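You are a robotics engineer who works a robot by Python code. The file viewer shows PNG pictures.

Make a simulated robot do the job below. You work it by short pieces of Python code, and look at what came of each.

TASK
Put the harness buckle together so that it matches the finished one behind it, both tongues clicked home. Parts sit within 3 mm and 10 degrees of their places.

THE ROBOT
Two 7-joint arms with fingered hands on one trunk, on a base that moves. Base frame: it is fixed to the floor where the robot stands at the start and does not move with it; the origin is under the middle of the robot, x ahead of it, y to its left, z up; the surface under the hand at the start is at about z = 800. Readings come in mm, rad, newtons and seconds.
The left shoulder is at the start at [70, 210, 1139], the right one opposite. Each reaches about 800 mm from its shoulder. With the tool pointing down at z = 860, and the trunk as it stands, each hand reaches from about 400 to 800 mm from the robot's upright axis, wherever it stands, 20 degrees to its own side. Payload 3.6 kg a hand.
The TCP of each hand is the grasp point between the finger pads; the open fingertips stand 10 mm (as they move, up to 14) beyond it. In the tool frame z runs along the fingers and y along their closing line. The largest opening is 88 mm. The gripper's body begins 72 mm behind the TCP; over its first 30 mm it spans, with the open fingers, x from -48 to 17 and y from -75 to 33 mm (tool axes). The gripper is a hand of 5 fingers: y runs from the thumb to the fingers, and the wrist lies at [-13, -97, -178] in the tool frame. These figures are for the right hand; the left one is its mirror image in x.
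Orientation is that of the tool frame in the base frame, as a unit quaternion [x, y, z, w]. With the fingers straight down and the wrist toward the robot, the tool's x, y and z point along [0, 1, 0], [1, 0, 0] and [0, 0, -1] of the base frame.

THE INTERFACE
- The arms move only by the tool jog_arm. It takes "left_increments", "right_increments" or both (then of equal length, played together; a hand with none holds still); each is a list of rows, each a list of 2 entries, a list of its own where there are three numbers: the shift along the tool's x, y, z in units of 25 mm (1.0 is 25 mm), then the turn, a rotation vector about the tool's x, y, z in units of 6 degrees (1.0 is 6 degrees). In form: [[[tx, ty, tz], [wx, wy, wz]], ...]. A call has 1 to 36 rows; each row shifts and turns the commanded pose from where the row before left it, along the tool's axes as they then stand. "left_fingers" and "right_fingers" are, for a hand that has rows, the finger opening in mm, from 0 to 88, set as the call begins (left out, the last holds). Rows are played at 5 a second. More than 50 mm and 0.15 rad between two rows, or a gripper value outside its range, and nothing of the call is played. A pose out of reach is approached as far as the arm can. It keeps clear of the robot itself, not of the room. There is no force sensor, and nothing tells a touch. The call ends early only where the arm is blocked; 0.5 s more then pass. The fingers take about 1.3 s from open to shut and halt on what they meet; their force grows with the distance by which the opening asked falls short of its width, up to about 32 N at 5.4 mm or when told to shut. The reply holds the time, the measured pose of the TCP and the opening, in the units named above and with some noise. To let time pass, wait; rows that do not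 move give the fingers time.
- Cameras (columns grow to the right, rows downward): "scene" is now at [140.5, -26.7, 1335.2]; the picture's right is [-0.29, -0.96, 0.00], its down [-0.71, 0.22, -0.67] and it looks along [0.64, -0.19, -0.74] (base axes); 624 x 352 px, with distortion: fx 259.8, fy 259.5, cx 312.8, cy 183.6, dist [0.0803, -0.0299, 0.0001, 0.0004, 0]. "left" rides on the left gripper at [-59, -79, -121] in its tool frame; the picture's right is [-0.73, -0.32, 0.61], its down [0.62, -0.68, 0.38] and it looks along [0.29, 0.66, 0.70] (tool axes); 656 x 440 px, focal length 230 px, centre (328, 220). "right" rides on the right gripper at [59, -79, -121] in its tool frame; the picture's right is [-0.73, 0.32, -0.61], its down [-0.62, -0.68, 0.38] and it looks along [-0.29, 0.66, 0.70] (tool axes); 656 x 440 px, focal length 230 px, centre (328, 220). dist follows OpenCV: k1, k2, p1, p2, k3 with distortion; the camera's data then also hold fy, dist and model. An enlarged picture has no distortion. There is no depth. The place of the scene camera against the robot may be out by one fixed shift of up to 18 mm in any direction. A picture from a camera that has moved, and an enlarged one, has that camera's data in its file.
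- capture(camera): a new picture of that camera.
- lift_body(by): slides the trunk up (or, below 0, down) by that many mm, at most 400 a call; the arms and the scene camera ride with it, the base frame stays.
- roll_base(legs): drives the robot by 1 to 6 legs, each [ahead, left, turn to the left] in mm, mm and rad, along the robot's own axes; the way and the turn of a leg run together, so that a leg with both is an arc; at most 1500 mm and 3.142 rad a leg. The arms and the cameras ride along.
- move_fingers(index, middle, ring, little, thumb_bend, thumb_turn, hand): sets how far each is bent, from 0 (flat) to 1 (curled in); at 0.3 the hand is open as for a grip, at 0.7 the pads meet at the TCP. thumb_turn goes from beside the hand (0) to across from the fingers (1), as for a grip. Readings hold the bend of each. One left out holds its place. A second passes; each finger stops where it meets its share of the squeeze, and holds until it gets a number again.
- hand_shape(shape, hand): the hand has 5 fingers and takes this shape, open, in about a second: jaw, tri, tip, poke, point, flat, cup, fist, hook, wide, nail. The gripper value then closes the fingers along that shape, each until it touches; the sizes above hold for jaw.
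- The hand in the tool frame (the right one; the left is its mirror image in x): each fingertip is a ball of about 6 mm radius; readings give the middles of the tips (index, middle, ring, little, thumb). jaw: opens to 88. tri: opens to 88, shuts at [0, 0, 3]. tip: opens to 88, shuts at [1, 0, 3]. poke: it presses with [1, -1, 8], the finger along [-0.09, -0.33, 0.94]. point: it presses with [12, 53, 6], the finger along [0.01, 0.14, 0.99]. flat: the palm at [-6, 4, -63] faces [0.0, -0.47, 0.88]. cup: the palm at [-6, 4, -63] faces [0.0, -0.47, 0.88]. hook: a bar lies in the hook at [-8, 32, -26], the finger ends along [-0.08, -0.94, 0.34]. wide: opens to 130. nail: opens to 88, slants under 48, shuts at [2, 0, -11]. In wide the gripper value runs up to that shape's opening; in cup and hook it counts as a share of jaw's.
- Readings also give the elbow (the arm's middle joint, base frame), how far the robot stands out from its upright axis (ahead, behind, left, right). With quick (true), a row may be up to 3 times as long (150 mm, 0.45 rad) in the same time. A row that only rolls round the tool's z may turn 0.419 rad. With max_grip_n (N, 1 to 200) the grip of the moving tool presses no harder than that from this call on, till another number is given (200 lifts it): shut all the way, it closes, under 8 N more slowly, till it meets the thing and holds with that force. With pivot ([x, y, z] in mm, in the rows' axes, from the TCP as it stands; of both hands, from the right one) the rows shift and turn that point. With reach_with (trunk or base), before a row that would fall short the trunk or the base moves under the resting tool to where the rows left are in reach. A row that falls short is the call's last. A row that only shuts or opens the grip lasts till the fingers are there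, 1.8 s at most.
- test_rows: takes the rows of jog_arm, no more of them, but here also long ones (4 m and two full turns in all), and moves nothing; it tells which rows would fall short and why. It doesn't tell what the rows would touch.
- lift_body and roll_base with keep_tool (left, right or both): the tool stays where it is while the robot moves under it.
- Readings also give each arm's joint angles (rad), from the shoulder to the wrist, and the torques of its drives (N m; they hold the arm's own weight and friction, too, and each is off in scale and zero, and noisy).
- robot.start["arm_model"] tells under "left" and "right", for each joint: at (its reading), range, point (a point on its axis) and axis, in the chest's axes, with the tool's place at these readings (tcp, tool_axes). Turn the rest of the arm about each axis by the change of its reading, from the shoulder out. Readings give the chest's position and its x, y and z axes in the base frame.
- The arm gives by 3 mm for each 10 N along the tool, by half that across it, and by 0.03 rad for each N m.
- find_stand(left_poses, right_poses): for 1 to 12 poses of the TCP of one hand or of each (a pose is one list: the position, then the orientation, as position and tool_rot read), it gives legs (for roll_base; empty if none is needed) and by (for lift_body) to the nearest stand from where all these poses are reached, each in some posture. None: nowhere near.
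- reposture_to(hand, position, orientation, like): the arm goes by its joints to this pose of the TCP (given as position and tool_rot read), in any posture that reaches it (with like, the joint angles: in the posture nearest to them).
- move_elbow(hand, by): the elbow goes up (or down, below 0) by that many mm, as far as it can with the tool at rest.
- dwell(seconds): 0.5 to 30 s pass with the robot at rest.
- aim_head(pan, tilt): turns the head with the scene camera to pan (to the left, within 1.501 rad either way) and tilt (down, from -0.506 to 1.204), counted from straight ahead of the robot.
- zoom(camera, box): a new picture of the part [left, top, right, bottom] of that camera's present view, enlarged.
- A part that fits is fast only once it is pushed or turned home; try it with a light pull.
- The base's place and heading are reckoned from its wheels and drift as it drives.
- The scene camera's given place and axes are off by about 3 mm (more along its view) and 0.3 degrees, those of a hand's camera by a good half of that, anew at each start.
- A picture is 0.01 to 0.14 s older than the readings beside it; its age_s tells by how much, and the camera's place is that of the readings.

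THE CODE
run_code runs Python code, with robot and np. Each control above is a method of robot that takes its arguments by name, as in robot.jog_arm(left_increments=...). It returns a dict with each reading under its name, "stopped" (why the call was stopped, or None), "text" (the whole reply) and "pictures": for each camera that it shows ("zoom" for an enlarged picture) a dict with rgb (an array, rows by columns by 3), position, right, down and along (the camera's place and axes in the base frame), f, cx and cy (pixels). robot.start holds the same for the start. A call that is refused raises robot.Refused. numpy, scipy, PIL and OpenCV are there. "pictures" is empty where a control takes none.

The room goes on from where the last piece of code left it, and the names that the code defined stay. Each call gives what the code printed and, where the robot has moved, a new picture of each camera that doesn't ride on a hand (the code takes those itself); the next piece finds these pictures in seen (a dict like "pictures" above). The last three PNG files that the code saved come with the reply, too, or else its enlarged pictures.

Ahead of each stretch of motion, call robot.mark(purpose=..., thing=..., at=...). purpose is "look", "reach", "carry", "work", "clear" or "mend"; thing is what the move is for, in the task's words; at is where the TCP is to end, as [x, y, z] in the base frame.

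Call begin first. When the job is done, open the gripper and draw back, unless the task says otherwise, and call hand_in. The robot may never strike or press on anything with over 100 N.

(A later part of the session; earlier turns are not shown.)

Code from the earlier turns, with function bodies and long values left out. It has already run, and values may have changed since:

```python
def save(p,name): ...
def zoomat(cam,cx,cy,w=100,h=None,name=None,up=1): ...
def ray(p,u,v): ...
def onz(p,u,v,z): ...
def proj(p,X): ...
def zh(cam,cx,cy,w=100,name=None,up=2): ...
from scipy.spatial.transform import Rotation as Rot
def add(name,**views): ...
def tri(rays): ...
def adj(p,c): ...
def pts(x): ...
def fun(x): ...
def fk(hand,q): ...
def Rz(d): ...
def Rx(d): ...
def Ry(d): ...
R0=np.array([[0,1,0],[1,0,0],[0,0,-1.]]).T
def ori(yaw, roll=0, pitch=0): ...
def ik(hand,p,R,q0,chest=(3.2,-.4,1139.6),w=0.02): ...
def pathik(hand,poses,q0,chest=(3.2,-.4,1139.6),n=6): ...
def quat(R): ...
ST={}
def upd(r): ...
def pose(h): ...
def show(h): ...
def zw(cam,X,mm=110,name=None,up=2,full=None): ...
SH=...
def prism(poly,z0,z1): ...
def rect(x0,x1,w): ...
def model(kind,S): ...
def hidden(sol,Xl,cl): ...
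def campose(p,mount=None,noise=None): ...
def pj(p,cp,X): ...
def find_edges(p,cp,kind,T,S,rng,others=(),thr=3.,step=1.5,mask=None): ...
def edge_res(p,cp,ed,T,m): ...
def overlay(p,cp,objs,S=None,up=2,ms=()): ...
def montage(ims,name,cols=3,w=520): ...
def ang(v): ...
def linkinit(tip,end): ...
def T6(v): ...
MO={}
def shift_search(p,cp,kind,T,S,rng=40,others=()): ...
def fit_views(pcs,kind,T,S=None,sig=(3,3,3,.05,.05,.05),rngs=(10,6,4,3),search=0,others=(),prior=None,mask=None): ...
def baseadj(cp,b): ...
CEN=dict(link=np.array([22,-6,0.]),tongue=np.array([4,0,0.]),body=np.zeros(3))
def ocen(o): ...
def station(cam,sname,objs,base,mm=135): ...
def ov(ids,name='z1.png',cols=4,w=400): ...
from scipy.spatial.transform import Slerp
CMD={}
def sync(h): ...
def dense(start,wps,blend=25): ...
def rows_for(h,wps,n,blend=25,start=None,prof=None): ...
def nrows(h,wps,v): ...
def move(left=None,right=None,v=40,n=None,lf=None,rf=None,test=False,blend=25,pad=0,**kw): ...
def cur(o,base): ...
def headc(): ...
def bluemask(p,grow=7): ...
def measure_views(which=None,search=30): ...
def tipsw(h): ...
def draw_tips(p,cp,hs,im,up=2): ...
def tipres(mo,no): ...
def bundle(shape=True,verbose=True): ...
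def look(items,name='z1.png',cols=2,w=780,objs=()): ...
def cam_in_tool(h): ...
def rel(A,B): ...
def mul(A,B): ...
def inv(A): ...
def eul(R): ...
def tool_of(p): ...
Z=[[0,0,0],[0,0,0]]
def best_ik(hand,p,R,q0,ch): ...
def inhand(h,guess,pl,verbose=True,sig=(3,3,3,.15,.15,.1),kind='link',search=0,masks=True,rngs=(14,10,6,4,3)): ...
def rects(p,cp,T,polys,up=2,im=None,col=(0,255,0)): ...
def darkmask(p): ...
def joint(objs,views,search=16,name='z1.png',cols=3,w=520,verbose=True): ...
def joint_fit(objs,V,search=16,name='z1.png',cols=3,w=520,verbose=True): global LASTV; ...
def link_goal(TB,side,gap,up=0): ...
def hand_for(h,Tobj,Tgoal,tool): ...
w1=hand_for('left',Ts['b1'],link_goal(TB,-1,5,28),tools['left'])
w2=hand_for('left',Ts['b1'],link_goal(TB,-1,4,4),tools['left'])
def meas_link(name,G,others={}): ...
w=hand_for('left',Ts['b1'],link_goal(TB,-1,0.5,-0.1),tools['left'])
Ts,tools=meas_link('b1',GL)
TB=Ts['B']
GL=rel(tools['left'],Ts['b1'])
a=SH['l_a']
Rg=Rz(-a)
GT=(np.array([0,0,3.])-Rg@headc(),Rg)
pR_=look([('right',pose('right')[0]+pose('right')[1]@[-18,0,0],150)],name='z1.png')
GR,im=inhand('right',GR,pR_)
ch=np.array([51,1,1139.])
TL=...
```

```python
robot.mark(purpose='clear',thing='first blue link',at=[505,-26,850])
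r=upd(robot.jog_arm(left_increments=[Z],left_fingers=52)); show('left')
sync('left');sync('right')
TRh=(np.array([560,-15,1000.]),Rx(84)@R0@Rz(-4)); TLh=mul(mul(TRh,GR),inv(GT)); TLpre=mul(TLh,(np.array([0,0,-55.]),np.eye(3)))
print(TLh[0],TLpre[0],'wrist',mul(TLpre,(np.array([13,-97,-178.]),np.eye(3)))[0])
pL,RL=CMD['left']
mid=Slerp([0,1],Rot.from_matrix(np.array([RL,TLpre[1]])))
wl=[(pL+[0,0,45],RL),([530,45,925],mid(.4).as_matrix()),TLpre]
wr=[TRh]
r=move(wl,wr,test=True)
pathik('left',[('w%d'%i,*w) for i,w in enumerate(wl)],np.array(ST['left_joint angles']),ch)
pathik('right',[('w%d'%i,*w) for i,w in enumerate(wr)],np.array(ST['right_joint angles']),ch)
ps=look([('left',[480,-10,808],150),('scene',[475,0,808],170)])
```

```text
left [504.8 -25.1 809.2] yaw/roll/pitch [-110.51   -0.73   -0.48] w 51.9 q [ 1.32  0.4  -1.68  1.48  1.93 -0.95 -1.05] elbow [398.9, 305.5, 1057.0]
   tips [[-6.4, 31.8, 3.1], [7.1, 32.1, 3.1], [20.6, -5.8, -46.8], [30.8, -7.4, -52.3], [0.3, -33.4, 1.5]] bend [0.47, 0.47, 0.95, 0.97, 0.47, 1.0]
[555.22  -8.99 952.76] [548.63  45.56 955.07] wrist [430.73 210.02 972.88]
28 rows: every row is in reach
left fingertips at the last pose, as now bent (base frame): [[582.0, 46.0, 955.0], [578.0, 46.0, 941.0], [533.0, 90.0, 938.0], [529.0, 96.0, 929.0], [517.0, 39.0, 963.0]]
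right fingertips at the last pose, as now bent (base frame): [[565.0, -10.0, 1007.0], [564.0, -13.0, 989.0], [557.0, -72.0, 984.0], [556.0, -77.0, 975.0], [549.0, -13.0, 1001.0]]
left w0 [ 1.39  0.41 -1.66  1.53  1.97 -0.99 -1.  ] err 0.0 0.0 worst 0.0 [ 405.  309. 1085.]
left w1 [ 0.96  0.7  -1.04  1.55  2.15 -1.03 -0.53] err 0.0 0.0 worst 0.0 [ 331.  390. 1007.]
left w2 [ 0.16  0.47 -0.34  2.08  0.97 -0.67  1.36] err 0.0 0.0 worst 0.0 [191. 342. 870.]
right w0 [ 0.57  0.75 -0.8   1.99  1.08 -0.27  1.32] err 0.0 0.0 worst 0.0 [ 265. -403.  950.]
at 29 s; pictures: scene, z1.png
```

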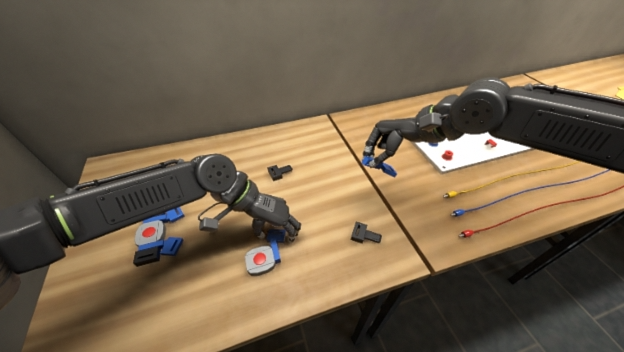

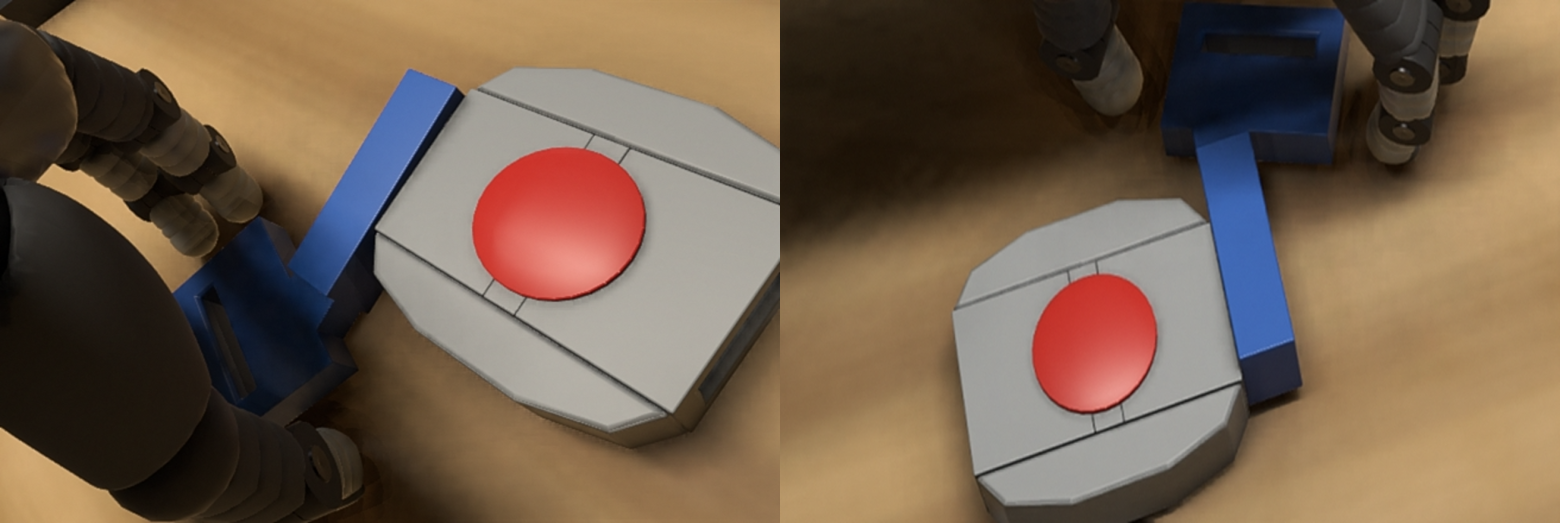

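```python
Ts,tools=joint(dict(B=('body',TB,True),b1=('link',Ts['b1'],False)),[('left',['B'],None,110),('left',['b1'],None,120),('scene',['B','b1'],None,150),('right',['B','b1'],None,150)],cols=2,w=780)
TB=Ts['B']; T1=Ts['b1']; print('link in body',rel(TB,T1)[0],eul(rel(TB,T1)[1]))
sol,_=model('link',SH)
for V in sol[:2]: print(np.sort((V@T1[1].T+T1[0])[:,2])[:4])
```

```text
left [('B', 175, 0.52)]  left [('b1', 127, 0.25)]  scene [('B', 165, 0.51), ('b1', 196, 0.47)]  right [('B', 108, 0.78), ('b1', 146, 0.23)]
B [459.69  15.9  807.82] [90.89 -0.08 -0.01]
b1 [460.97 -17.89 810.69] [1.09 4.74 0.11]
 cam left [-0.57  0.28  0.45] tool [505.16 -27.53 809.97] read [504.8 -25.1 809.2]
 cam right [ 0.11  0.3  -0.8 ] tool [ 535.68 -242.4   947.59] read [ 538.3 -242.6  947.6]
 cam scene [ 0.46 -0.6  -0.75] tool  read 
link in body [-33.8   -0.76   2.92] [-89.8    4.75   0.03]
[800.45 800.47 804.21 804.24]
[800.44 801.55 802.66 803.76]
at 29 s; pictures: z1.png
```

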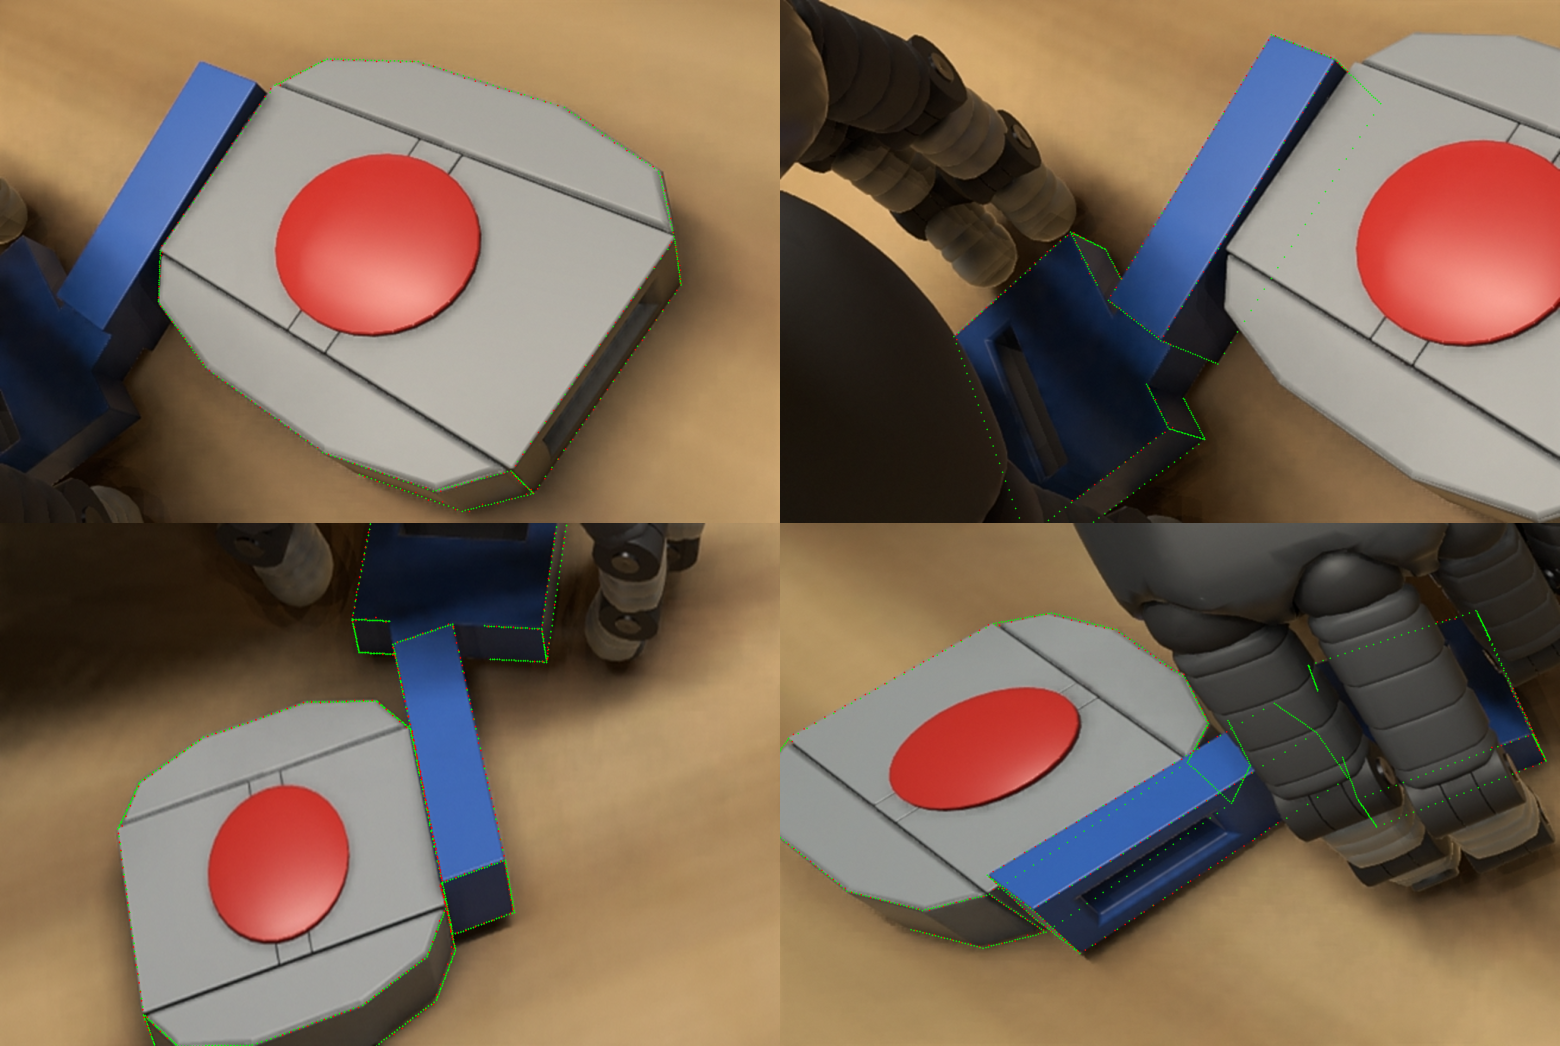

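```python
robot.mark(purpose='carry',thing='second blue link, to turn it over',at=TRh[0].tolist())
r=move(wl,wr,n=26,lf=60)
fl=robot.capture(camera='left')['pictures']['left']; fr=robot.capture(camera='right')['pictures']['right']; montage([fl['rgb'],fr['rgb']],'z2.png',2,656)
Tg=mul(pose('right'),GR)
ps=look([('left',Tg[0]+Tg[1]@CEN['link'],140),('right',Tg[0]+Tg[1]@CEN['link'],150),('scene',Tg[0]+Tg[1]@CEN['link'],200)],objs=[('link',Tg)],cols=3,w=520)
```

```text
26 rows; stopped: None t 35.4
left [549.6  45.7 955.5] yaw/roll/pitch [ 87.92 -76.5   81.34] w 58.8 q [ 1.06  1.   -1.55  2.08  2.59  0.3   0.33] elbow [288.8, 455.8, 1045.9]
   tips [[-6.7, 36.4, 3.6], [6.1, 36.0, 3.0], [20.6, -5.8, -46.8], [30.8, -7.4, -52.3], [0.0, -37.2, 1.9]] bend [0.43, 0.43, 0.95, 0.96, 0.44, 0.99]
   off [0.97 0.14 0.43] [-0.36 -0.37 -0.55]
right [559.6 -14.9 999.7] yaw/roll/pitch [ 33.86  82.97 -33.52] w 1.8 q [ 0.68  0.83 -0.94  2.01  0.87 -0.19  1.6 ] elbow [272.4, -418.2, 974.4]
   tips [[7.9, 3.4, 4.0], [-6.8, 5.9, 2.8], [-22.3, -3.9, -54.5], [-31.1, -5.3, -59.2], [-2.4, -9.1, 1.7]] bend [0.7, 0.7, 1.0, 1.0, 0.67, 1.0]
   off [-0.4  0.1 -0.3] [0.14 0.1  0.13]
at 35 s; pictures: scene, z2.png, z1.png
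```

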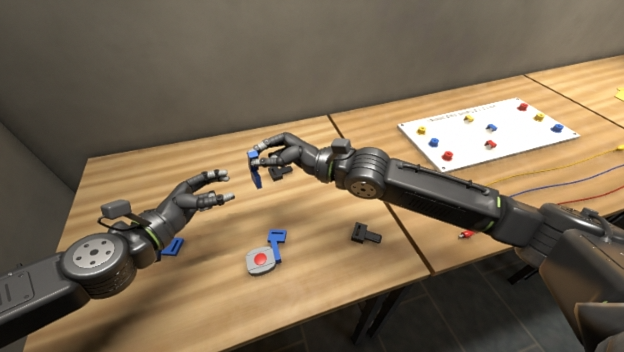

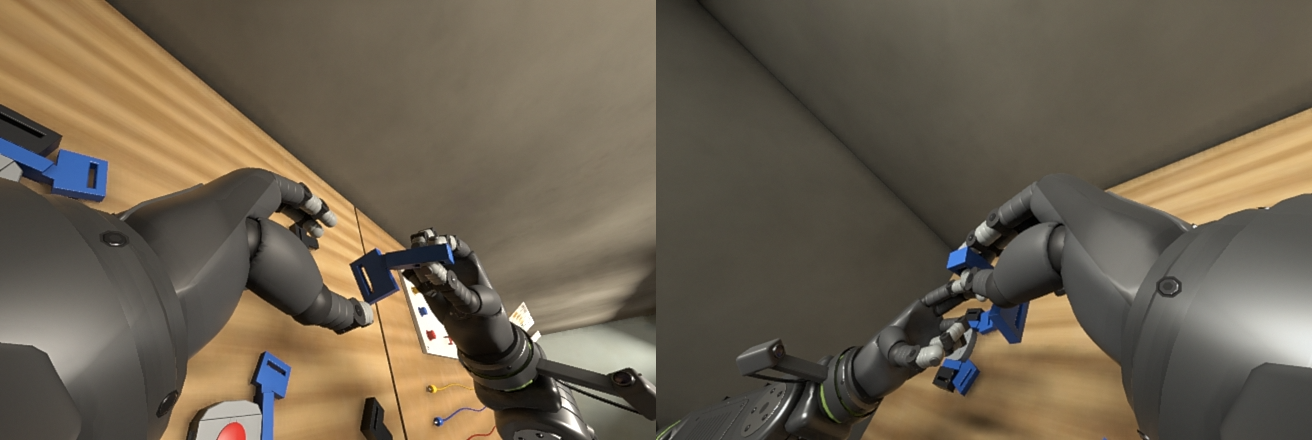

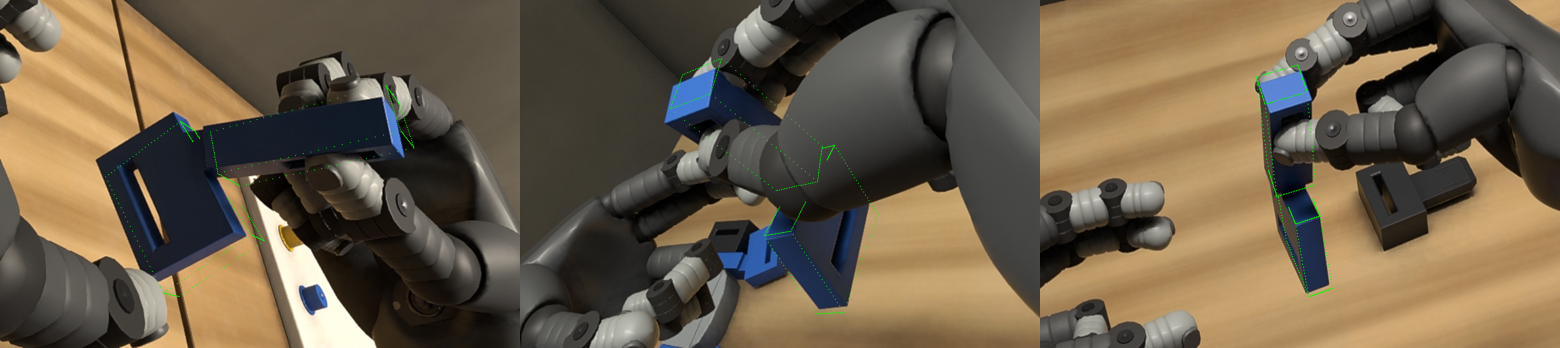

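```python
Ts,tools=joint(dict(b2=('link',Tg,False)),[('left',['b2'],None,125),('right',['b2'],None,150),('scene',['b2'],None,170)],search=30)
T2=Ts['b2']; GR=rel(tools['right'],T2); print('in right',GR[0],eul(R0@GR[1]))
sync('left');sync('right')
D=rel(tools['left'],mul(T2,inv(GT))); print('left step',D[0],np.degrees(Rot.from_matrix(D[1]).as_rotvec()))
wg=mul(CMD['left'],D); w0=mul(wg,(np.array([0,0,-25.]),np.eye(3)))
r=move([w0,wg],test=True,n=8,blend=12)
```

```text
left [('b2', 187, 0.32)]  right [('b2', 152, 0.26)]  scene [('b2', 184, 0.26)]
b2 [557.07 -12.92 998.33] [ 24.91  75.53 105.31]
 cam left [-0.75 -0.57  1.05] tool [549.69  44.93 954.33] read [549.6  45.7 955.5]
 cam right [ 0.94  0.23 -0.95] tool [557.68 -14.92 999.9 ] read [559.6 -14.9 999.7]
 cam scene [-0.16  0.33 -0.08] tool  read 
in right [-1.31 -0.7   2.16] [-80.47  11.85  -7.33]
left step [ 0.56  2.   52.21] [-4.1   1.02  4.88]
8 rows: every row is in reach
left fingertips at the last pose, as now bent (base frame): [[593.0, -2.0, 954.0], [591.0, -2.0, 940.0], [540.0, 39.0, 936.0], [536.0, 45.0, 926.0], [521.0, -15.0, 958.0]]
at 35 s; pictures: scene, z1.png
```

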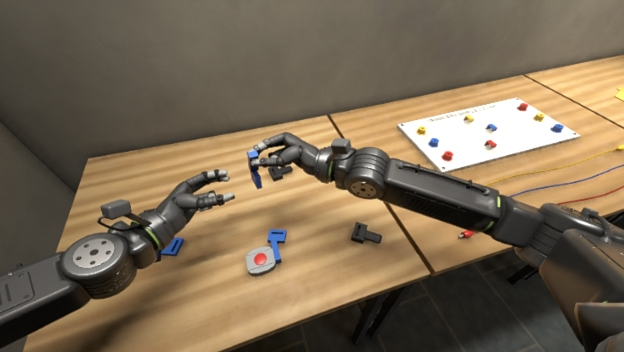

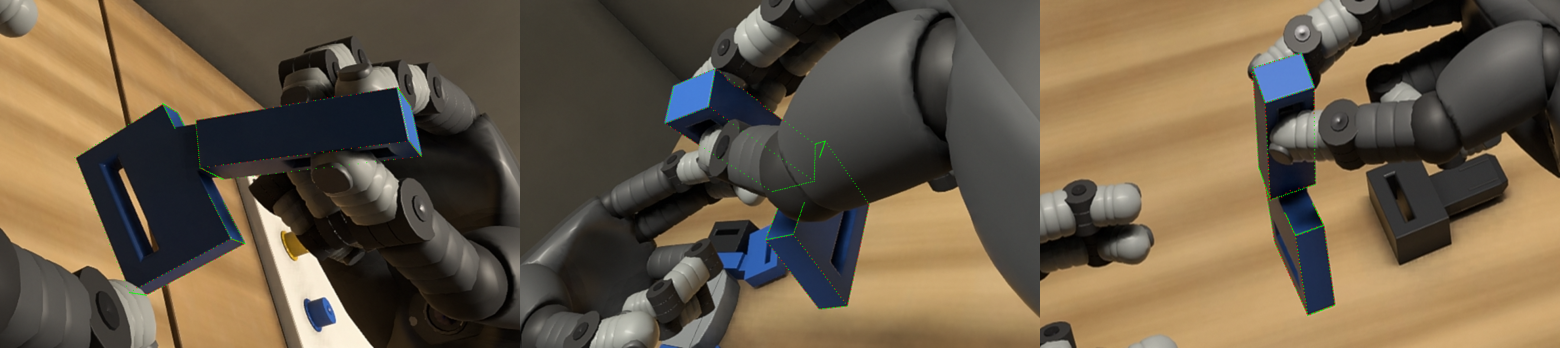

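```python
robot.mark(purpose='reach',thing='second blue link, hand-over',at=wg[0].tolist())
r=move([w0,wg],n=7,blend=12,lf=54)
Ts,tools=joint(dict(b2=('link',T2,False)),[('left',['b2'],None,125),('right',['b2'],None,150),('scene',['b2'],None,170)],search=20)
T2=Ts['b2']; G=rel(tools['left'],T2); print('head in left tool',G[0]+G[1]@headc(),np.degrees(Rot.from_matrix(G[1]@GT[1].T).as_rotvec()))
```

```text
7 rows; stopped: None t 37.5
left [557.6  -6.7 953.6] yaw/roll/pitch [ 75.79 -80.57  65.14] w 53.1 q [ 1.11  0.82 -1.63  2.06  2.64  0.55  0.2 ] elbow [326.2, 416.2, 1037.0]
   tips [[-7.3, 33.5, 2.5], [7.3, 32.8, 2.9], [20.6, -5.8, -46.8], [30.8, -7.4, -52.3], [0.5, -33.7, 2.8]] bend [0.46, 0.46, 0.95, 0.96, 0.46, 0.99]
   off [ 0.43 -0.78  0.94] [0.11 0.31 0.18]
  left [('b2', 85, 1.42)]  right [('b2', 78, 1.03)]  scene [('b2', 139, 0.63)]
b2 [559.29 -13.06 998.98] [ 20.63  77.7  103.  ]
 cam left [ 0.03 -0.37  0.47] tool [559.26  -6.87 951.59] read [557.6  -6.7 953.6]
 cam right [-0.83  0.06 -0.97] tool [557.3  -14.52 999.01] read [559.6 -15.1 999.8]
 cam scene [0.76 0.31 0.49] tool  read 
head in left tool [-0.32 -1.52  3.79] [ 2.36 -0.82 -1.55]
at 37 s; pictures: scene, z1.png
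```

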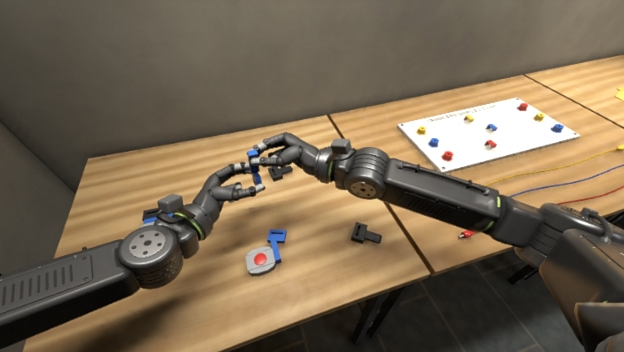

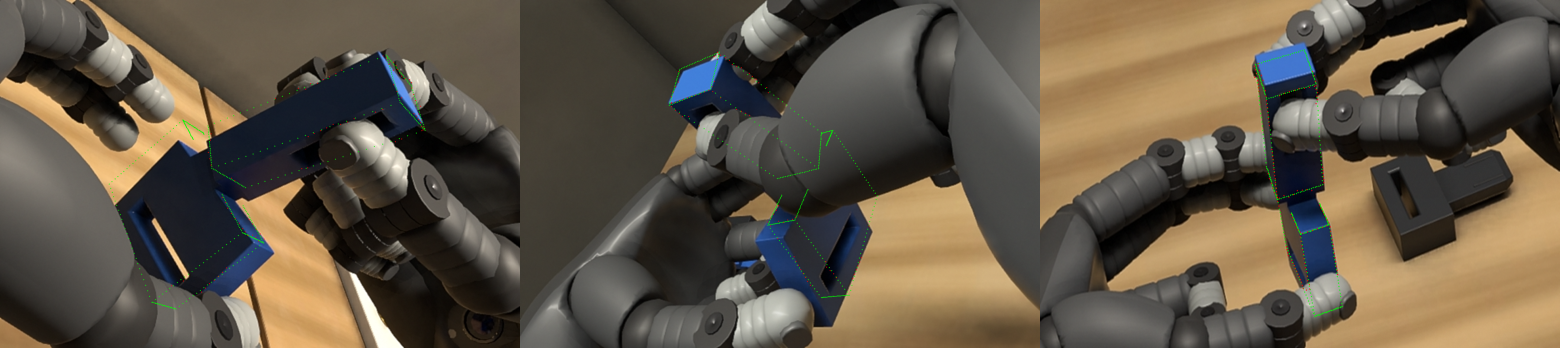

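```python
def multistart(p,cam,kind,T,angs=(-20,-14,-8,0,8,14,20),rolls=(0,)):
    cp=campose(p,MO[cam]); best=None; mk=bluemask(p) if kind=='link' else None
    for a_ in angs:
      for b_ in rolls:
        Tn,ms,q=fit_views([(p,cp)],kind,(T[0],T[1]@Rz(a_)@Rx(b_)),sig=(4,4,4,.12,.12,.12),search=24,mask=mk,rngs=(12,8,5,3))
        e=edge_res(p,cp,model(kind,SH)[1],Tn,ms[0]); sc=(np.abs(e)<.7).sum()
        if best is None or sc>best[0]: best=(sc,Tn,q)
    print('best',best[0],best[2]); return best[1]
V=LASTV; Tn=multistart(V[0][0],'left','link',T2)
Ts,tools=joint_fit(dict(b2=('link',Tn,False)),V,search=16)
T2=Ts['b2']; G=rel(tools['left'],T2); print('head in left tool',G[0]+G[1]@headc(),np.degrees(Rot.from_matrix(G[1]@GT[1].T).as_rotvec()))
GR=rel(tools['right'],T2); print('in right',GR[0],eul(R0@GR[1]))
```

```text
best 147 (171, np.float64(0.26403086370749135))
  left [('b2', 172, 0.28)]  right [('b2', 137, 0.5)]  scene [('b2', 158, 0.29)]
b2 [558.93 -13.37 998.44] [ 51.52  84.33 134.6 ]
 cam left [-0.9  -0.04  0.81] tool [558.36  -6.46 951.86] read [557.6  -6.7 953.6]
 cam right [ 0.56 -0.23 -0.49] tool [558.89 -14.96 999.47] read [559.6 -15.1 999.8]
 cam scene [ 0.35  0.28 -0.33] tool  read 
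head in left tool [ 0.82 -7.43  3.28] [ 3.    0.72 -9.4 ]
in right [-0.86 -0.02  1.7 ] [-90.36  10.52  -6.28]
at 37 s; pictures: z1.png
```

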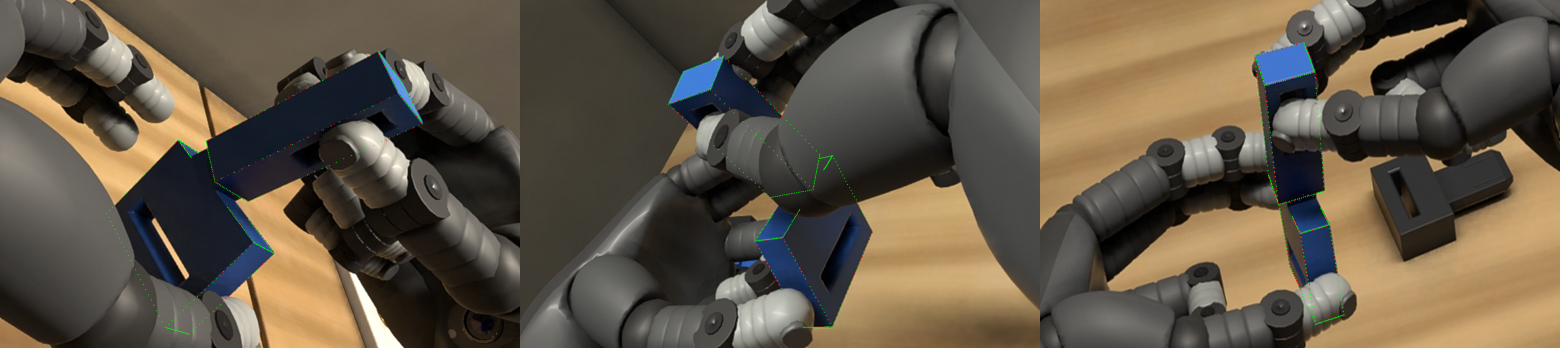

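```python
robot.mark(purpose='reach',thing='second blue link, hand-over',at=(pose('left')[0]+pose('left')[1]@[0.4,-4.5,0]).tolist())
row=[[0.2/25,-2.25/25,0.1/25],[1.0/6,0,-2.6/6]]
r=upd(robot.jog_arm(left_increments=[row,row,Z,Z,Z],left_fingers=0,max_grip_n=15)); print(r['stopped'],r['time_s']); show('left'); show('right')
Tg=mul(mul(tools['left'],(np.array([.4,-4.5,.2]),Rz(-5.2))),GT)
Ts,tools=joint(dict(b2=('link',Tg,False)),[('left',['b2'],None,125),('right',['b2'],None,150),('scene',['b2'],None,170)],search=24)
T2=Ts['b2']; G=rel(tools['left'],T2); print('head in left tool',G[0]+G[1]@headc(),np.degrees(Rot.from_matrix(G[1]@GT[1].T).as_rotvec()))
```

```text
None 39.2
left [552.7  -7.4 952.6] yaw/roll/pitch [ 84.23 -75.75  75.33] w 33.9 q [ 1.16  0.83 -1.65  2.08  2.75  0.51  0.21] elbow [324.3, 421.8, 1046.5]
   tips [[-6.5, 19.8, 2.8], [7.2, 19.4, 3.4], [20.9, -6.2, -49.9], [30.9, -6.6, -53.3], [0.3, -26.1, 2.4]] bend [0.58, 0.59, 0.97, 0.98, 0.51, 1.0]
right [559.8 -15.2 999.4] yaw/roll/pitch [ 33.19  82.96 -32.9 ] w 1.8 q [ 0.68  0.83 -0.94  2.01  0.87 -0.18  1.6 ] elbow [272.4, -418.2, 974.4]
   tips [[7.0, 5.8, 4.0], [-5.5, 5.9, 2.6], [-22.3, -3.9, -54.5], [-31.1, -5.3, -59.2], [1.4, -9.1, 1.8]] bend [0.7, 0.69, 1.0, 1.0, 0.67, 1.0]
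  left [('b2', 173, 0.47)]  right [('b2', 136, 0.49)]  scene [('b2', 157, 0.26)]
b2 [558.11 -12.98 999.31] [ 75.98  82.77 158.84]
 cam left [-0.46 -0.33  1.11] tool [552.78  -7.15 951.82] read [552.7  -7.4 952.6]
 cam right [ 0.18 -0.06 -0.64] tool [558.62 -14.85 999.03] read [559.8 -15.2 999.4]
 cam scene [ 0.28  0.39 -0.48] tool  read 
head in left tool [-0.51 -3.85  0.86] [ 0.05  3.45 -5.75]
at 39 s; pictures: scene, z1.png
```

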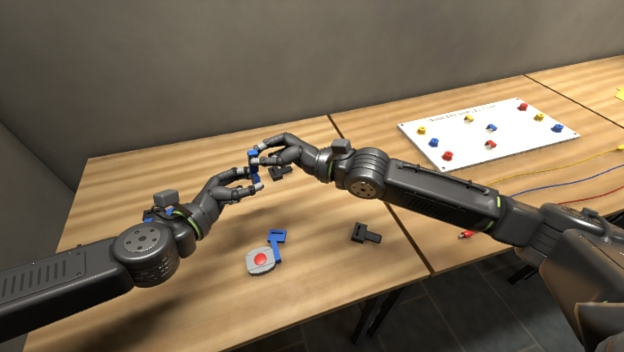

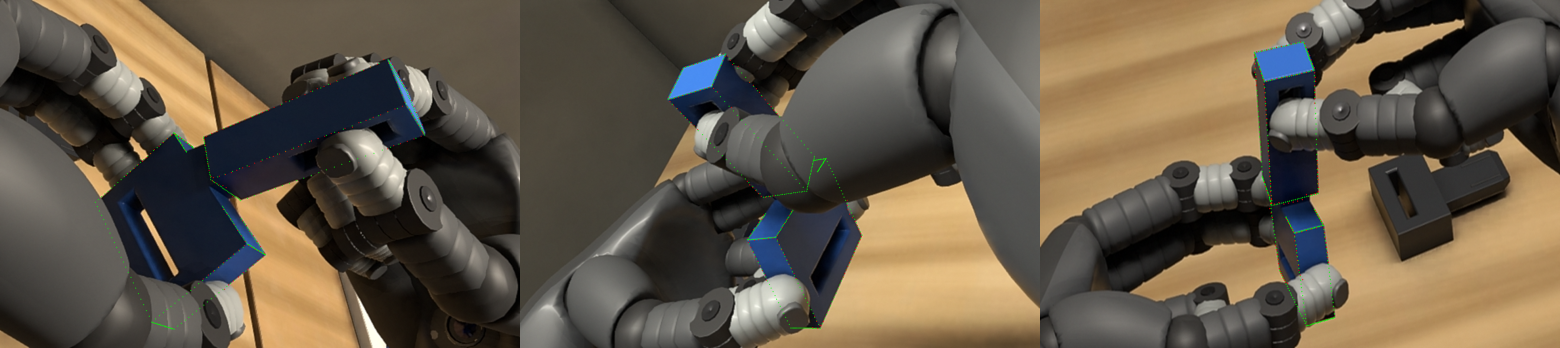

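```python
robot.mark(purpose='clear',thing='second blue link, hand-over',at=[560,-60,1005])
r=upd(robot.jog_arm(right_increments=[Z],right_fingers=34)); print(r['stopped'],r['time_s']); show('left'); show('right')
Ts,tools=joint(dict(b2=('link',T2,False)),[('left',['b2'],None,125),('right',['b2'],None,150),('scene',['b2'],None,170)],search=24)
T2=Ts['b2']; G2=rel(tools['left'],T2); print('head in left tool',G2[0]+G2[1]@headc(),np.degrees(Rot.from_matrix(G2[1]@GT[1].T).as_rotvec()))
```

```text
None 40.9
left [552.7  -7.5 952.6] yaw/roll/pitch [ 84.74 -75.77  75.72] w 30.1 q [ 1.16  0.83 -1.65  2.08  2.75  0.51  0.21] elbow [324.3, 421.8, 1046.5]
   tips [[-8.6, 19.3, 3.5], [7.1, 17.8, 2.7], [21.3, -5.3, -55.3], [30.8, -4.7, -59.1], [0.3, -26.1, 2.4]] bend [0.58, 0.59, 1.0, 1.0, 0.55, 1.0]
right [559.7 -15.2 999.5] yaw/roll/pitch [ 34.12  82.81 -33.77] w 34.0 q [ 0.68  0.83 -0.94  2.01  0.87 -0.18  1.6 ] elbow [272.4, -418.2, 974.4]
   tips [[6.6, 22.6, 3.9], [-6.9, 23.0, 3.4], [-20.7, -5.7, -47.1], [-31.4, -7.2, -53.2], [-0.1, -23.3, 1.7]] bend [0.54, 0.55, 0.95, 0.97, 0.54, 1.0]
  left [('b2', 182, 0.26)]  right [('b2', 139, 0.24)]  scene [('b2', 159, 0.28)]
b2 [557.12 -13.41 999.27] [ 70.97  82.9  154.13]
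 cam left [-0.45 -0.23  1.09] tool [552.63  -7.02 951.82] read [552.7  -7.5 952.6]
 cam right [ 0.23 -0.2  -0.63] tool [558.53 -14.9  999.14] read [559.7 -15.2 999.5]
 cam scene [ 0.24  0.44 -0.45] tool  read 
head in left tool [-0.31 -4.31  1.55] [ 0.4   3.18 -5.25]
at 41 s; pictures: scene, z1.png
```

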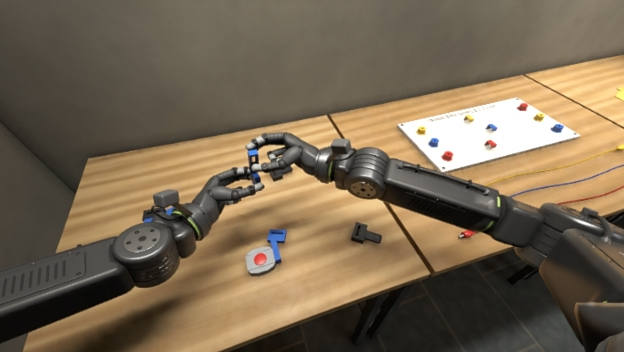

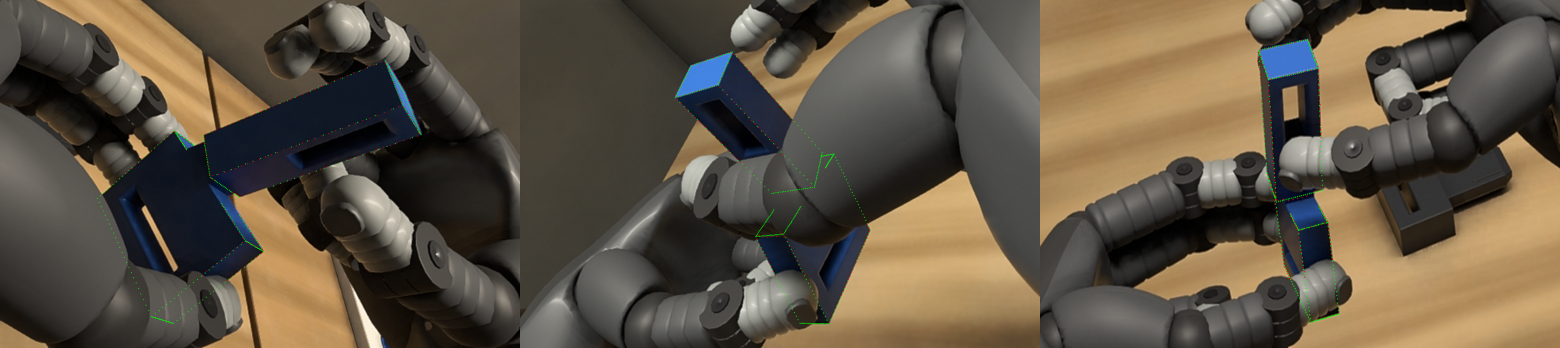

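```python
sync('left');sync('right')
def tongue_grip(T,h,roll,up=0,back=13.6,zt=808.9):
    yaw=ang(T[1][:,0])+(-90 if h=='right' else 90); R=ori(yaw,roll)
    c=T[0]+T[1]@[-back,0,0]; c[2]=zt+up
    return c-R@[0,0,3.],R
Tt1=cur('t1',2); Tt2=cur('t2',2)
RHO_R,RHO_L=13,-18
tz=lambda T,d:mul(T,(np.array([0,0,d]),np.eye(3)))
gl=mul(link_goal(TB,1,6,35),inv(G2)); print(gl[0],Rot.from_matrix(gl[1]@R0.T).as_euler('ZXY',degrees=True))
midR=Slerp([0,1],Rot.from_matrix(np.array([CMD['left'][1],gl[1]])))
wl=[tz(CMD['left'],-25),([530,55,925],midR(.6).as_matrix()),gl]
gr=tongue_grip(Tt1,'right',RHO_R,50)
wr=[tz(CMD['right'],-45),([520,-170,950],ori(50,35)),(gr[0]+[10,0,35],ori(115,15)),gr]
print(gr[0]); r=move(wl,wr,test=True,n=36)
pathik('left',[('w%d'%i,*w) for i,w in enumerate(wl)],np.array(ST['left_joint angles']),ch)
pathik('right',[('w%d'%i,*w) for i,w in enumerate(wr)],np.array(ST['right_joint angles']),ch)
print(dense(CMD['left'],wl)[2],dense(CMD['right'],wr)[2])
```

```text
[506.48  62.61 844.37] [-72.32  -3.16  -0.55]
[ 461.59 -203.91  861.82]
36 rows: every row is in reach
left fingertips at the last pose, as now bent (base frame): [[505.0, 43.0, 842.0], [520.0, 48.0, 841.0], [528.0, 76.0, 898.0], [538.0, 79.0, 902.0], [499.0, 89.0, 842.0]]
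right fingertips at the last pose, as now bent (base frame): [[438.0, -196.0, 861.0], [446.0, -185.0, 859.0], [485.0, -183.0, 904.0], [492.0, -175.0, 908.0], [479.0, -219.0, 861.0]]
left w0 [ 1.45  0.86 -2.01  2.09  2.48  0.56  0.63] err 0.0 0.0 worst 0.0 [ 336.  426. 1102.]
left w1 [ 0.9   0.85 -1.03  1.86  1.69 -0.76  0.17] err 0.0 0.0 worst 0.0 [ 300.  426. 1014.]
left w2 [ 1.21  0.78 -1.5   1.88  1.47 -0.84 -0.23] err 0.0 0.0 worst 0.0 [ 341.  408. 1058.]
right w0 [ 0.66  0.94 -0.9   2.    1.59 -0.14  0.94] err 0.0 0.0 worst 0.0 [ 255. -443.  993.]
right w1 [ 1.31  1.05 -1.39  1.68  2.19 -1.07 -0.26] err 0.0 0.0 worst 0.0 [ 290. -462. 1100.]
right w2 [ 1.79  0.83 -2.13  1.61  2.43 -1.31 -1.46] err 0.0 0.0 worst 0.0 [ 340. -420. 1174.]
right w3 [ 1.82  0.64 -2.31  1.57  2.44 -1.36 -1.88] err 0.0 0.0 worst 0.0 [ 373. -376. 1185.]
645.8662032558657 895.1342718304721
at 41 s; pictures: scene
```

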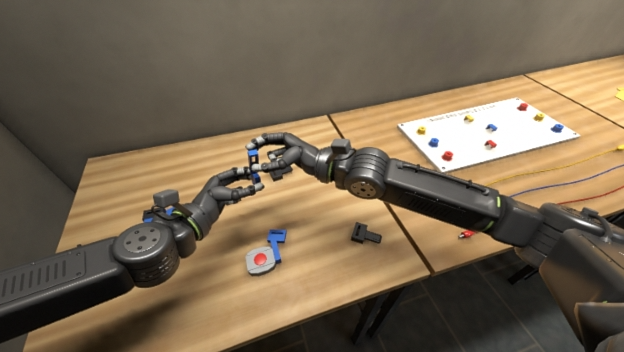

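```python
robot.mark(purpose='carry',thing='second blue link',at=gl[0].tolist())
r=move(wl,wr,n=34,rf=58)
Ts,tools=joint(dict(B=('body',TB,True),b1=('link',T1,False),b2=('link',mul(pose('left'),G2),False)),[('left',['B'],None,110),('left',['b2'],None,125),('left',['b1'],None,125),('scene',['B','b1'],None,150),('scene',['b2'],None,150)],search=24)
TB=Ts['B'];T1=Ts['b1'];T2=Ts['b2']; G2=rel(tools['left'],T2); print('head in left tool',G2[0]+G2[1]@headc(),np.degrees(Rot.from_matrix(G2[1]@GT[1].T).as_rotvec()))
```

```text
34 rows; stopped: None t 48.2
left [505.7  62.3 844.4] yaw/roll/pitch [-72.63  -3.08  -0.46] w 30.0 q [ 1.64  0.72 -2.04  1.9   1.68 -0.51 -0.21] elbow [367.3, 396.4, 1140.0]
   tips [[-8.6, 19.3, 3.5], [7.1, 17.8, 2.7], [21.1, -4.0, -55.0], [30.8, -4.7, -59.1], [0.3, -26.1, 2.4]] bend [0.58, 0.59, 1.0, 1.0, 0.55, 1.0]
   off [-0.78 -0.31  0.03] [ 0.11 -0.05 -0.32]
right [ 460.5 -203.3  862.3] yaw/roll/pitch [142.21  13.25  -0.1 ] w 58.4 q [ 1.77  0.7  -2.21  1.59 -0.78  1.41  1.32] elbow [366.2, -386.7, 1170.2]
   tips [[7.2, 34.9, 3.8], [-6.8, 35.8, 2.4], [-20.7, -5.7, -47.1], [-31.0, -6.6, -51.7], [0.2, -36.3, 1.9]] bend [0.43, 0.43, 0.95, 0.96, 0.44, 0.99]
   off [-1.09  0.61  0.48] [-0.14  0.23 -0.03]
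  left [('B', 113, 0.62)]  left [('b2', 156, 0.24)]  left [('b1', 168, 0.08)]  scene [('B', 163, 0.5), ('b1', 202, 0.3)]  scene [('b2', 251, 0.36)]
B [460.07  16.75 807.79] [90.96  0.23 -0.09]
b1 [461.54 -16.95 810.52] [1.11 4.67 0.11]
b2 [459.13  56.16 842.72] [  -0.94   -0.07 -179.77]
 cam left [-0.27  0.18  0.91] tool [507.24  61.57 844.31] read [505.7  62.3 844.4]
 cam scene [ 0.24 -0.21 -0.25] tool  read 
head in left tool [-0.54 -4.5   1.49] [ 0.43  3.25 -3.97]
at 48 s; pictures: scene, z1.png
```

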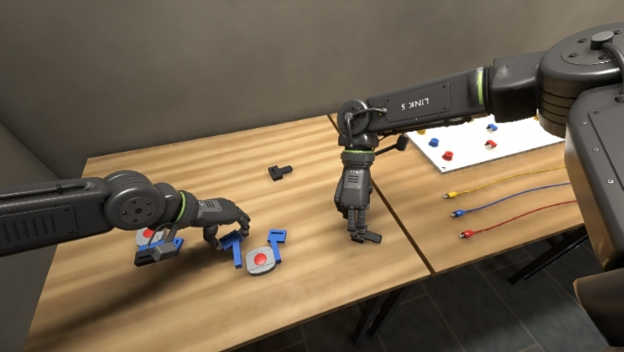

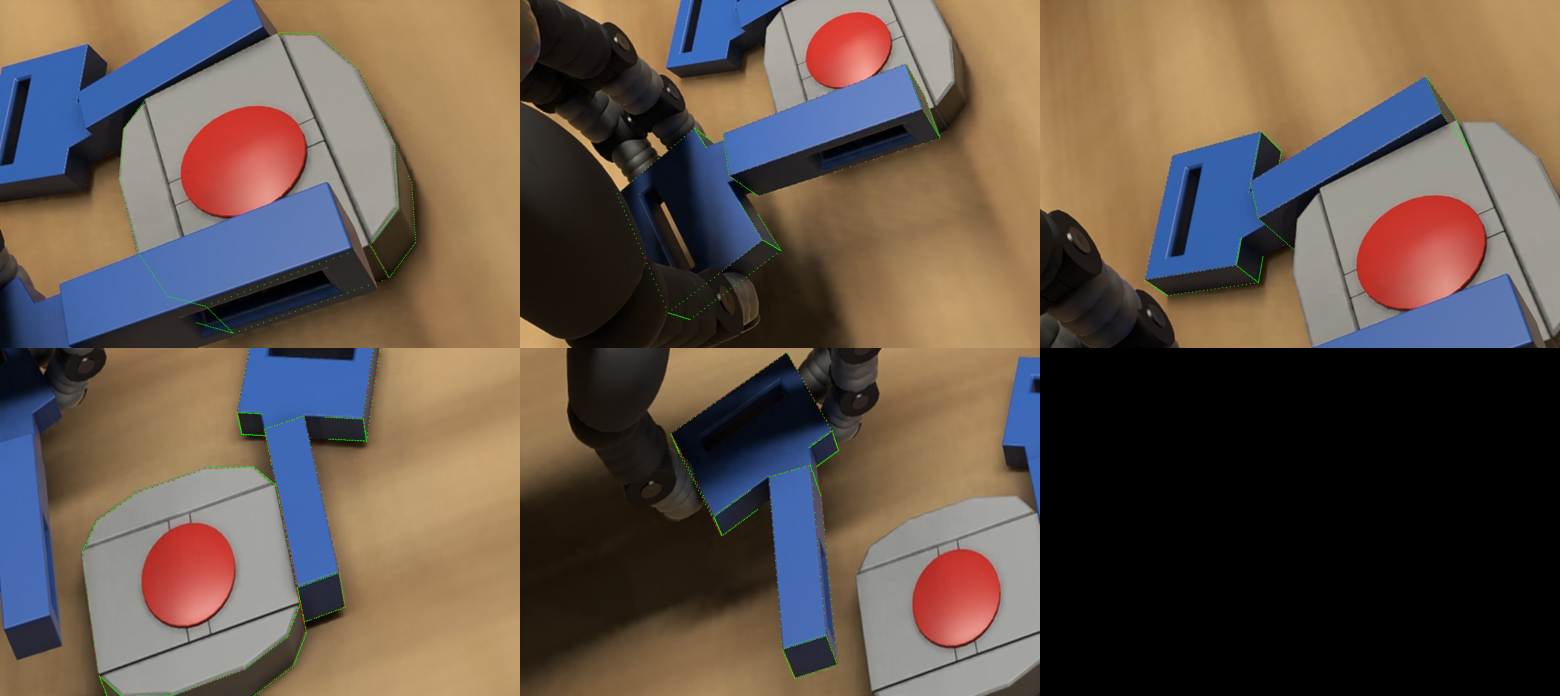

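```python
toolL=tools['left']
Tq,tl=joint(dict(t1=('tongue',Tt1,True)),[('right',['t1'],None,110),('left',['t1'],None,130)],search=24,cols=2,w=656)
Tt1=Tq['t1']; sync('left');sync('right')
def aim(h,Tgoal,tool): return mul(CMD[h],rel(tool,Tgoal))
wl=[hand_for('left',T2,link_goal(TB,1,4.5,7),toolL),hand_for('left',T2,link_goal(TB,1,1.3,0.2),toolL)]
wr=[aim('right',tongue_grip(Tt1,'right',RHO_R,18),tl['right']),aim('right',tongue_grip(Tt1,'right',RHO_R,0.3),tl['right'])]
print(wl[-1][0],wr[-1][0]); r=move(wl,wr,test=True,n=8,blend=6)
```

```text
right [('t1', 222, 0.44)]  left [('t1', 227, 0.25)]
t1 [ 453.82 -216.01  807.81] [-127.67   -0.03    0.11]
 cam left [-0.29 -0.45  0.5 ] tool [507.34  60.86 844.01] read [505.7  62.3 844.4]
 cam right [ 0.27  0.46 -0.77] tool [ 462.02 -206.31  862.28] read [ 460.5 -203.3  862.3]
[505.75  59.43 809.6 ] [ 460.96 -201.77  812.14]
8 rows: every row is in reach
left fingertips at the last pose, as now bent (base frame): [[504.0, 40.0, 807.0], [519.0, 46.0, 806.0], [527.0, 73.0, 863.0], [536.0, 77.0, 867.0], [497.0, 86.0, 807.0]]
right fingertips at the last pose, as now bent (base frame): [[429.0, -187.0, 810.0], [438.0, -176.0, 808.0], [485.0, -182.0, 854.0], [493.0, -174.0, 856.0], [490.0, -225.0, 811.0]]
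at 48 s; pictures: scene, z1.png
```

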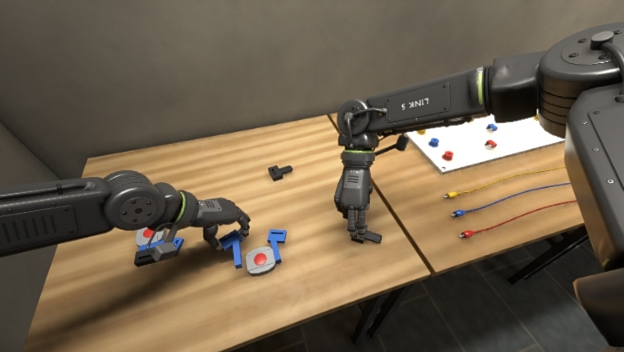

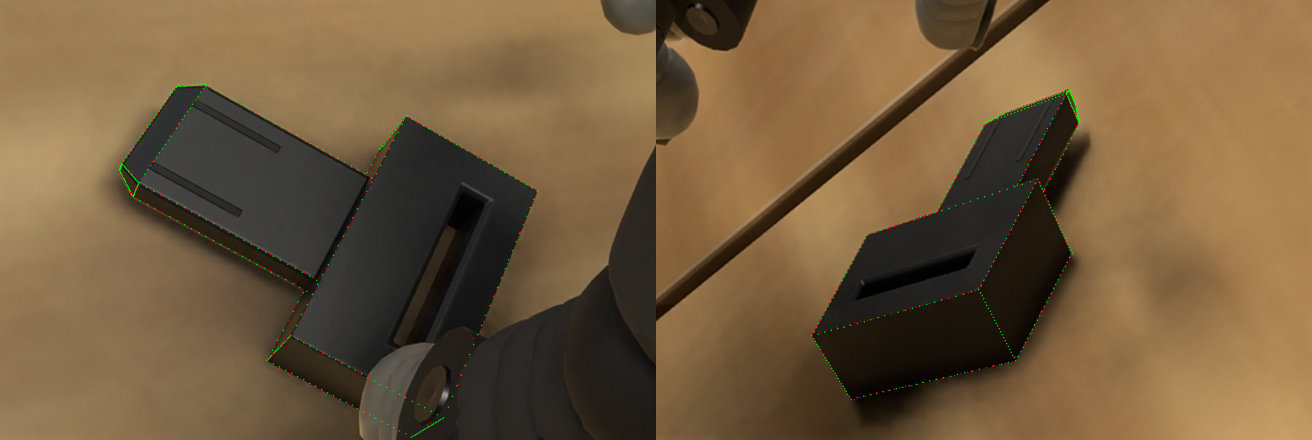

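```python
robot.mark(purpose='carry',thing='second blue link',at=wl[-1][0].tolist())
r=move(wl,wr,n=8,blend=6)
Ts,tools=joint(dict(B=('body',TB,True),b1=('link',T1,False),b2=('link',link_goal(TB,1,1.3,0.2),False),t1=('tongue',Tt1,True)),[('left',['B'],None,110),('left',['b2'],None,125),('left',['b1'],None,125),('scene',['B','b1','b2'],None,190),('right',['t1'],None,110),('left',['t1'],None,130)],search=20)
TB=Ts['B'];T1=Ts['b1'];T2=Ts['b2'];Tt1=Ts['t1']
for T in(T1,T2): print('link in body',rel(TB,T)[0],eul(rel(TB,T)[1]))
print('right tips in tongue frame',[rel(Tt1,mul(tools['right'],(np.array(x),np.eye(3))))[0] for x in np.array(ST['right_fingertips'])[[0,1,4]]])
```

```text
8 rows; stopped: None t 50.4
left [506.8  59.7 810.3] yaw/roll/pitch [-70.66  -3.22  -0.5 ] w 30.0 q [ 1.58  0.69 -2.07  1.85  1.58 -0.44 -0.13] elbow [369.4, 391.4, 1122.9]
   tips [[-8.6, 19.3, 3.5], [7.4, 18.4, 2.0], [21.1, -4.0, -55.0], [30.8, -4.7, -59.1], [0.3, -26.1, 2.4]] bend [0.59, 0.6, 1.0, 1.0, 0.55, 1.0]
   off [1.05 0.27 0.7 ] [0.15 0.05 0.09]
right [ 462.2 -203.   811.3] yaw/roll/pitch [142.32  13.25  -0.11] w 58.4 q [ 1.66  0.65 -2.22  1.52 -0.81  1.34  1.27] elbow [376.4, -376.1, 1141.5]
   tips [[7.2, 34.9, 3.8], [-6.8, 35.8, 2.4], [-20.7, -5.7, -47.1], [-31.0, -6.6, -51.7], [0.2, -36.3, 1.9]] bend [0.43, 0.43, 0.95, 0.96, 0.44, 0.99]
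   off [ 1.24 -1.23 -0.84] [-0.05  0.15 -0.03]
  left [('B', 143, 0.48)]  left [('b2', 157, 0.26)]  left [('b1', 164, 0.03)]  scene [('B', 208, 0.37), ('b1', 246, 0.24), ('b2', 226, 0.28)]  right [('t1', 224, 0.3)]  left [('t1', 160, 0.29)]
B [460.91  16.62 807.76] [91.43  0.16 -0.12]
b1 [462.46 -17.39 810.18] [1.16 4.6  0.12]
b2 [459.92  52.4  808.47] [   0.2    -0.2  -179.67]
t1 [ 454.34 -214.99  807.82] [-127.63    0.26    0.11]
 cam left [0.31 0.76 0.36] tool [507.91  58.7  810.15] read [506.8  59.7 810.3]
 cam right [-1.2  -0.51  0.25] tool [ 463.   -203.48  812.61] read [ 462.2 -203.   811.3]
 cam scene [ 0.85 -0.27  0.08] tool  read 
link in body [-34.04  -0.7    2.32] [-90.25   4.72   0.28]
link in body [35.8   0.1   0.81] [ -91.23   -0.07 -179.52]
right tips in tongue frame [array([ -6.59, -35.08,   2.78]), array([-20.54, -35.96,   0.89]), array([-13.73,  36.13,   2.84])]
at 50 s; pictures: scene, z1.png
```

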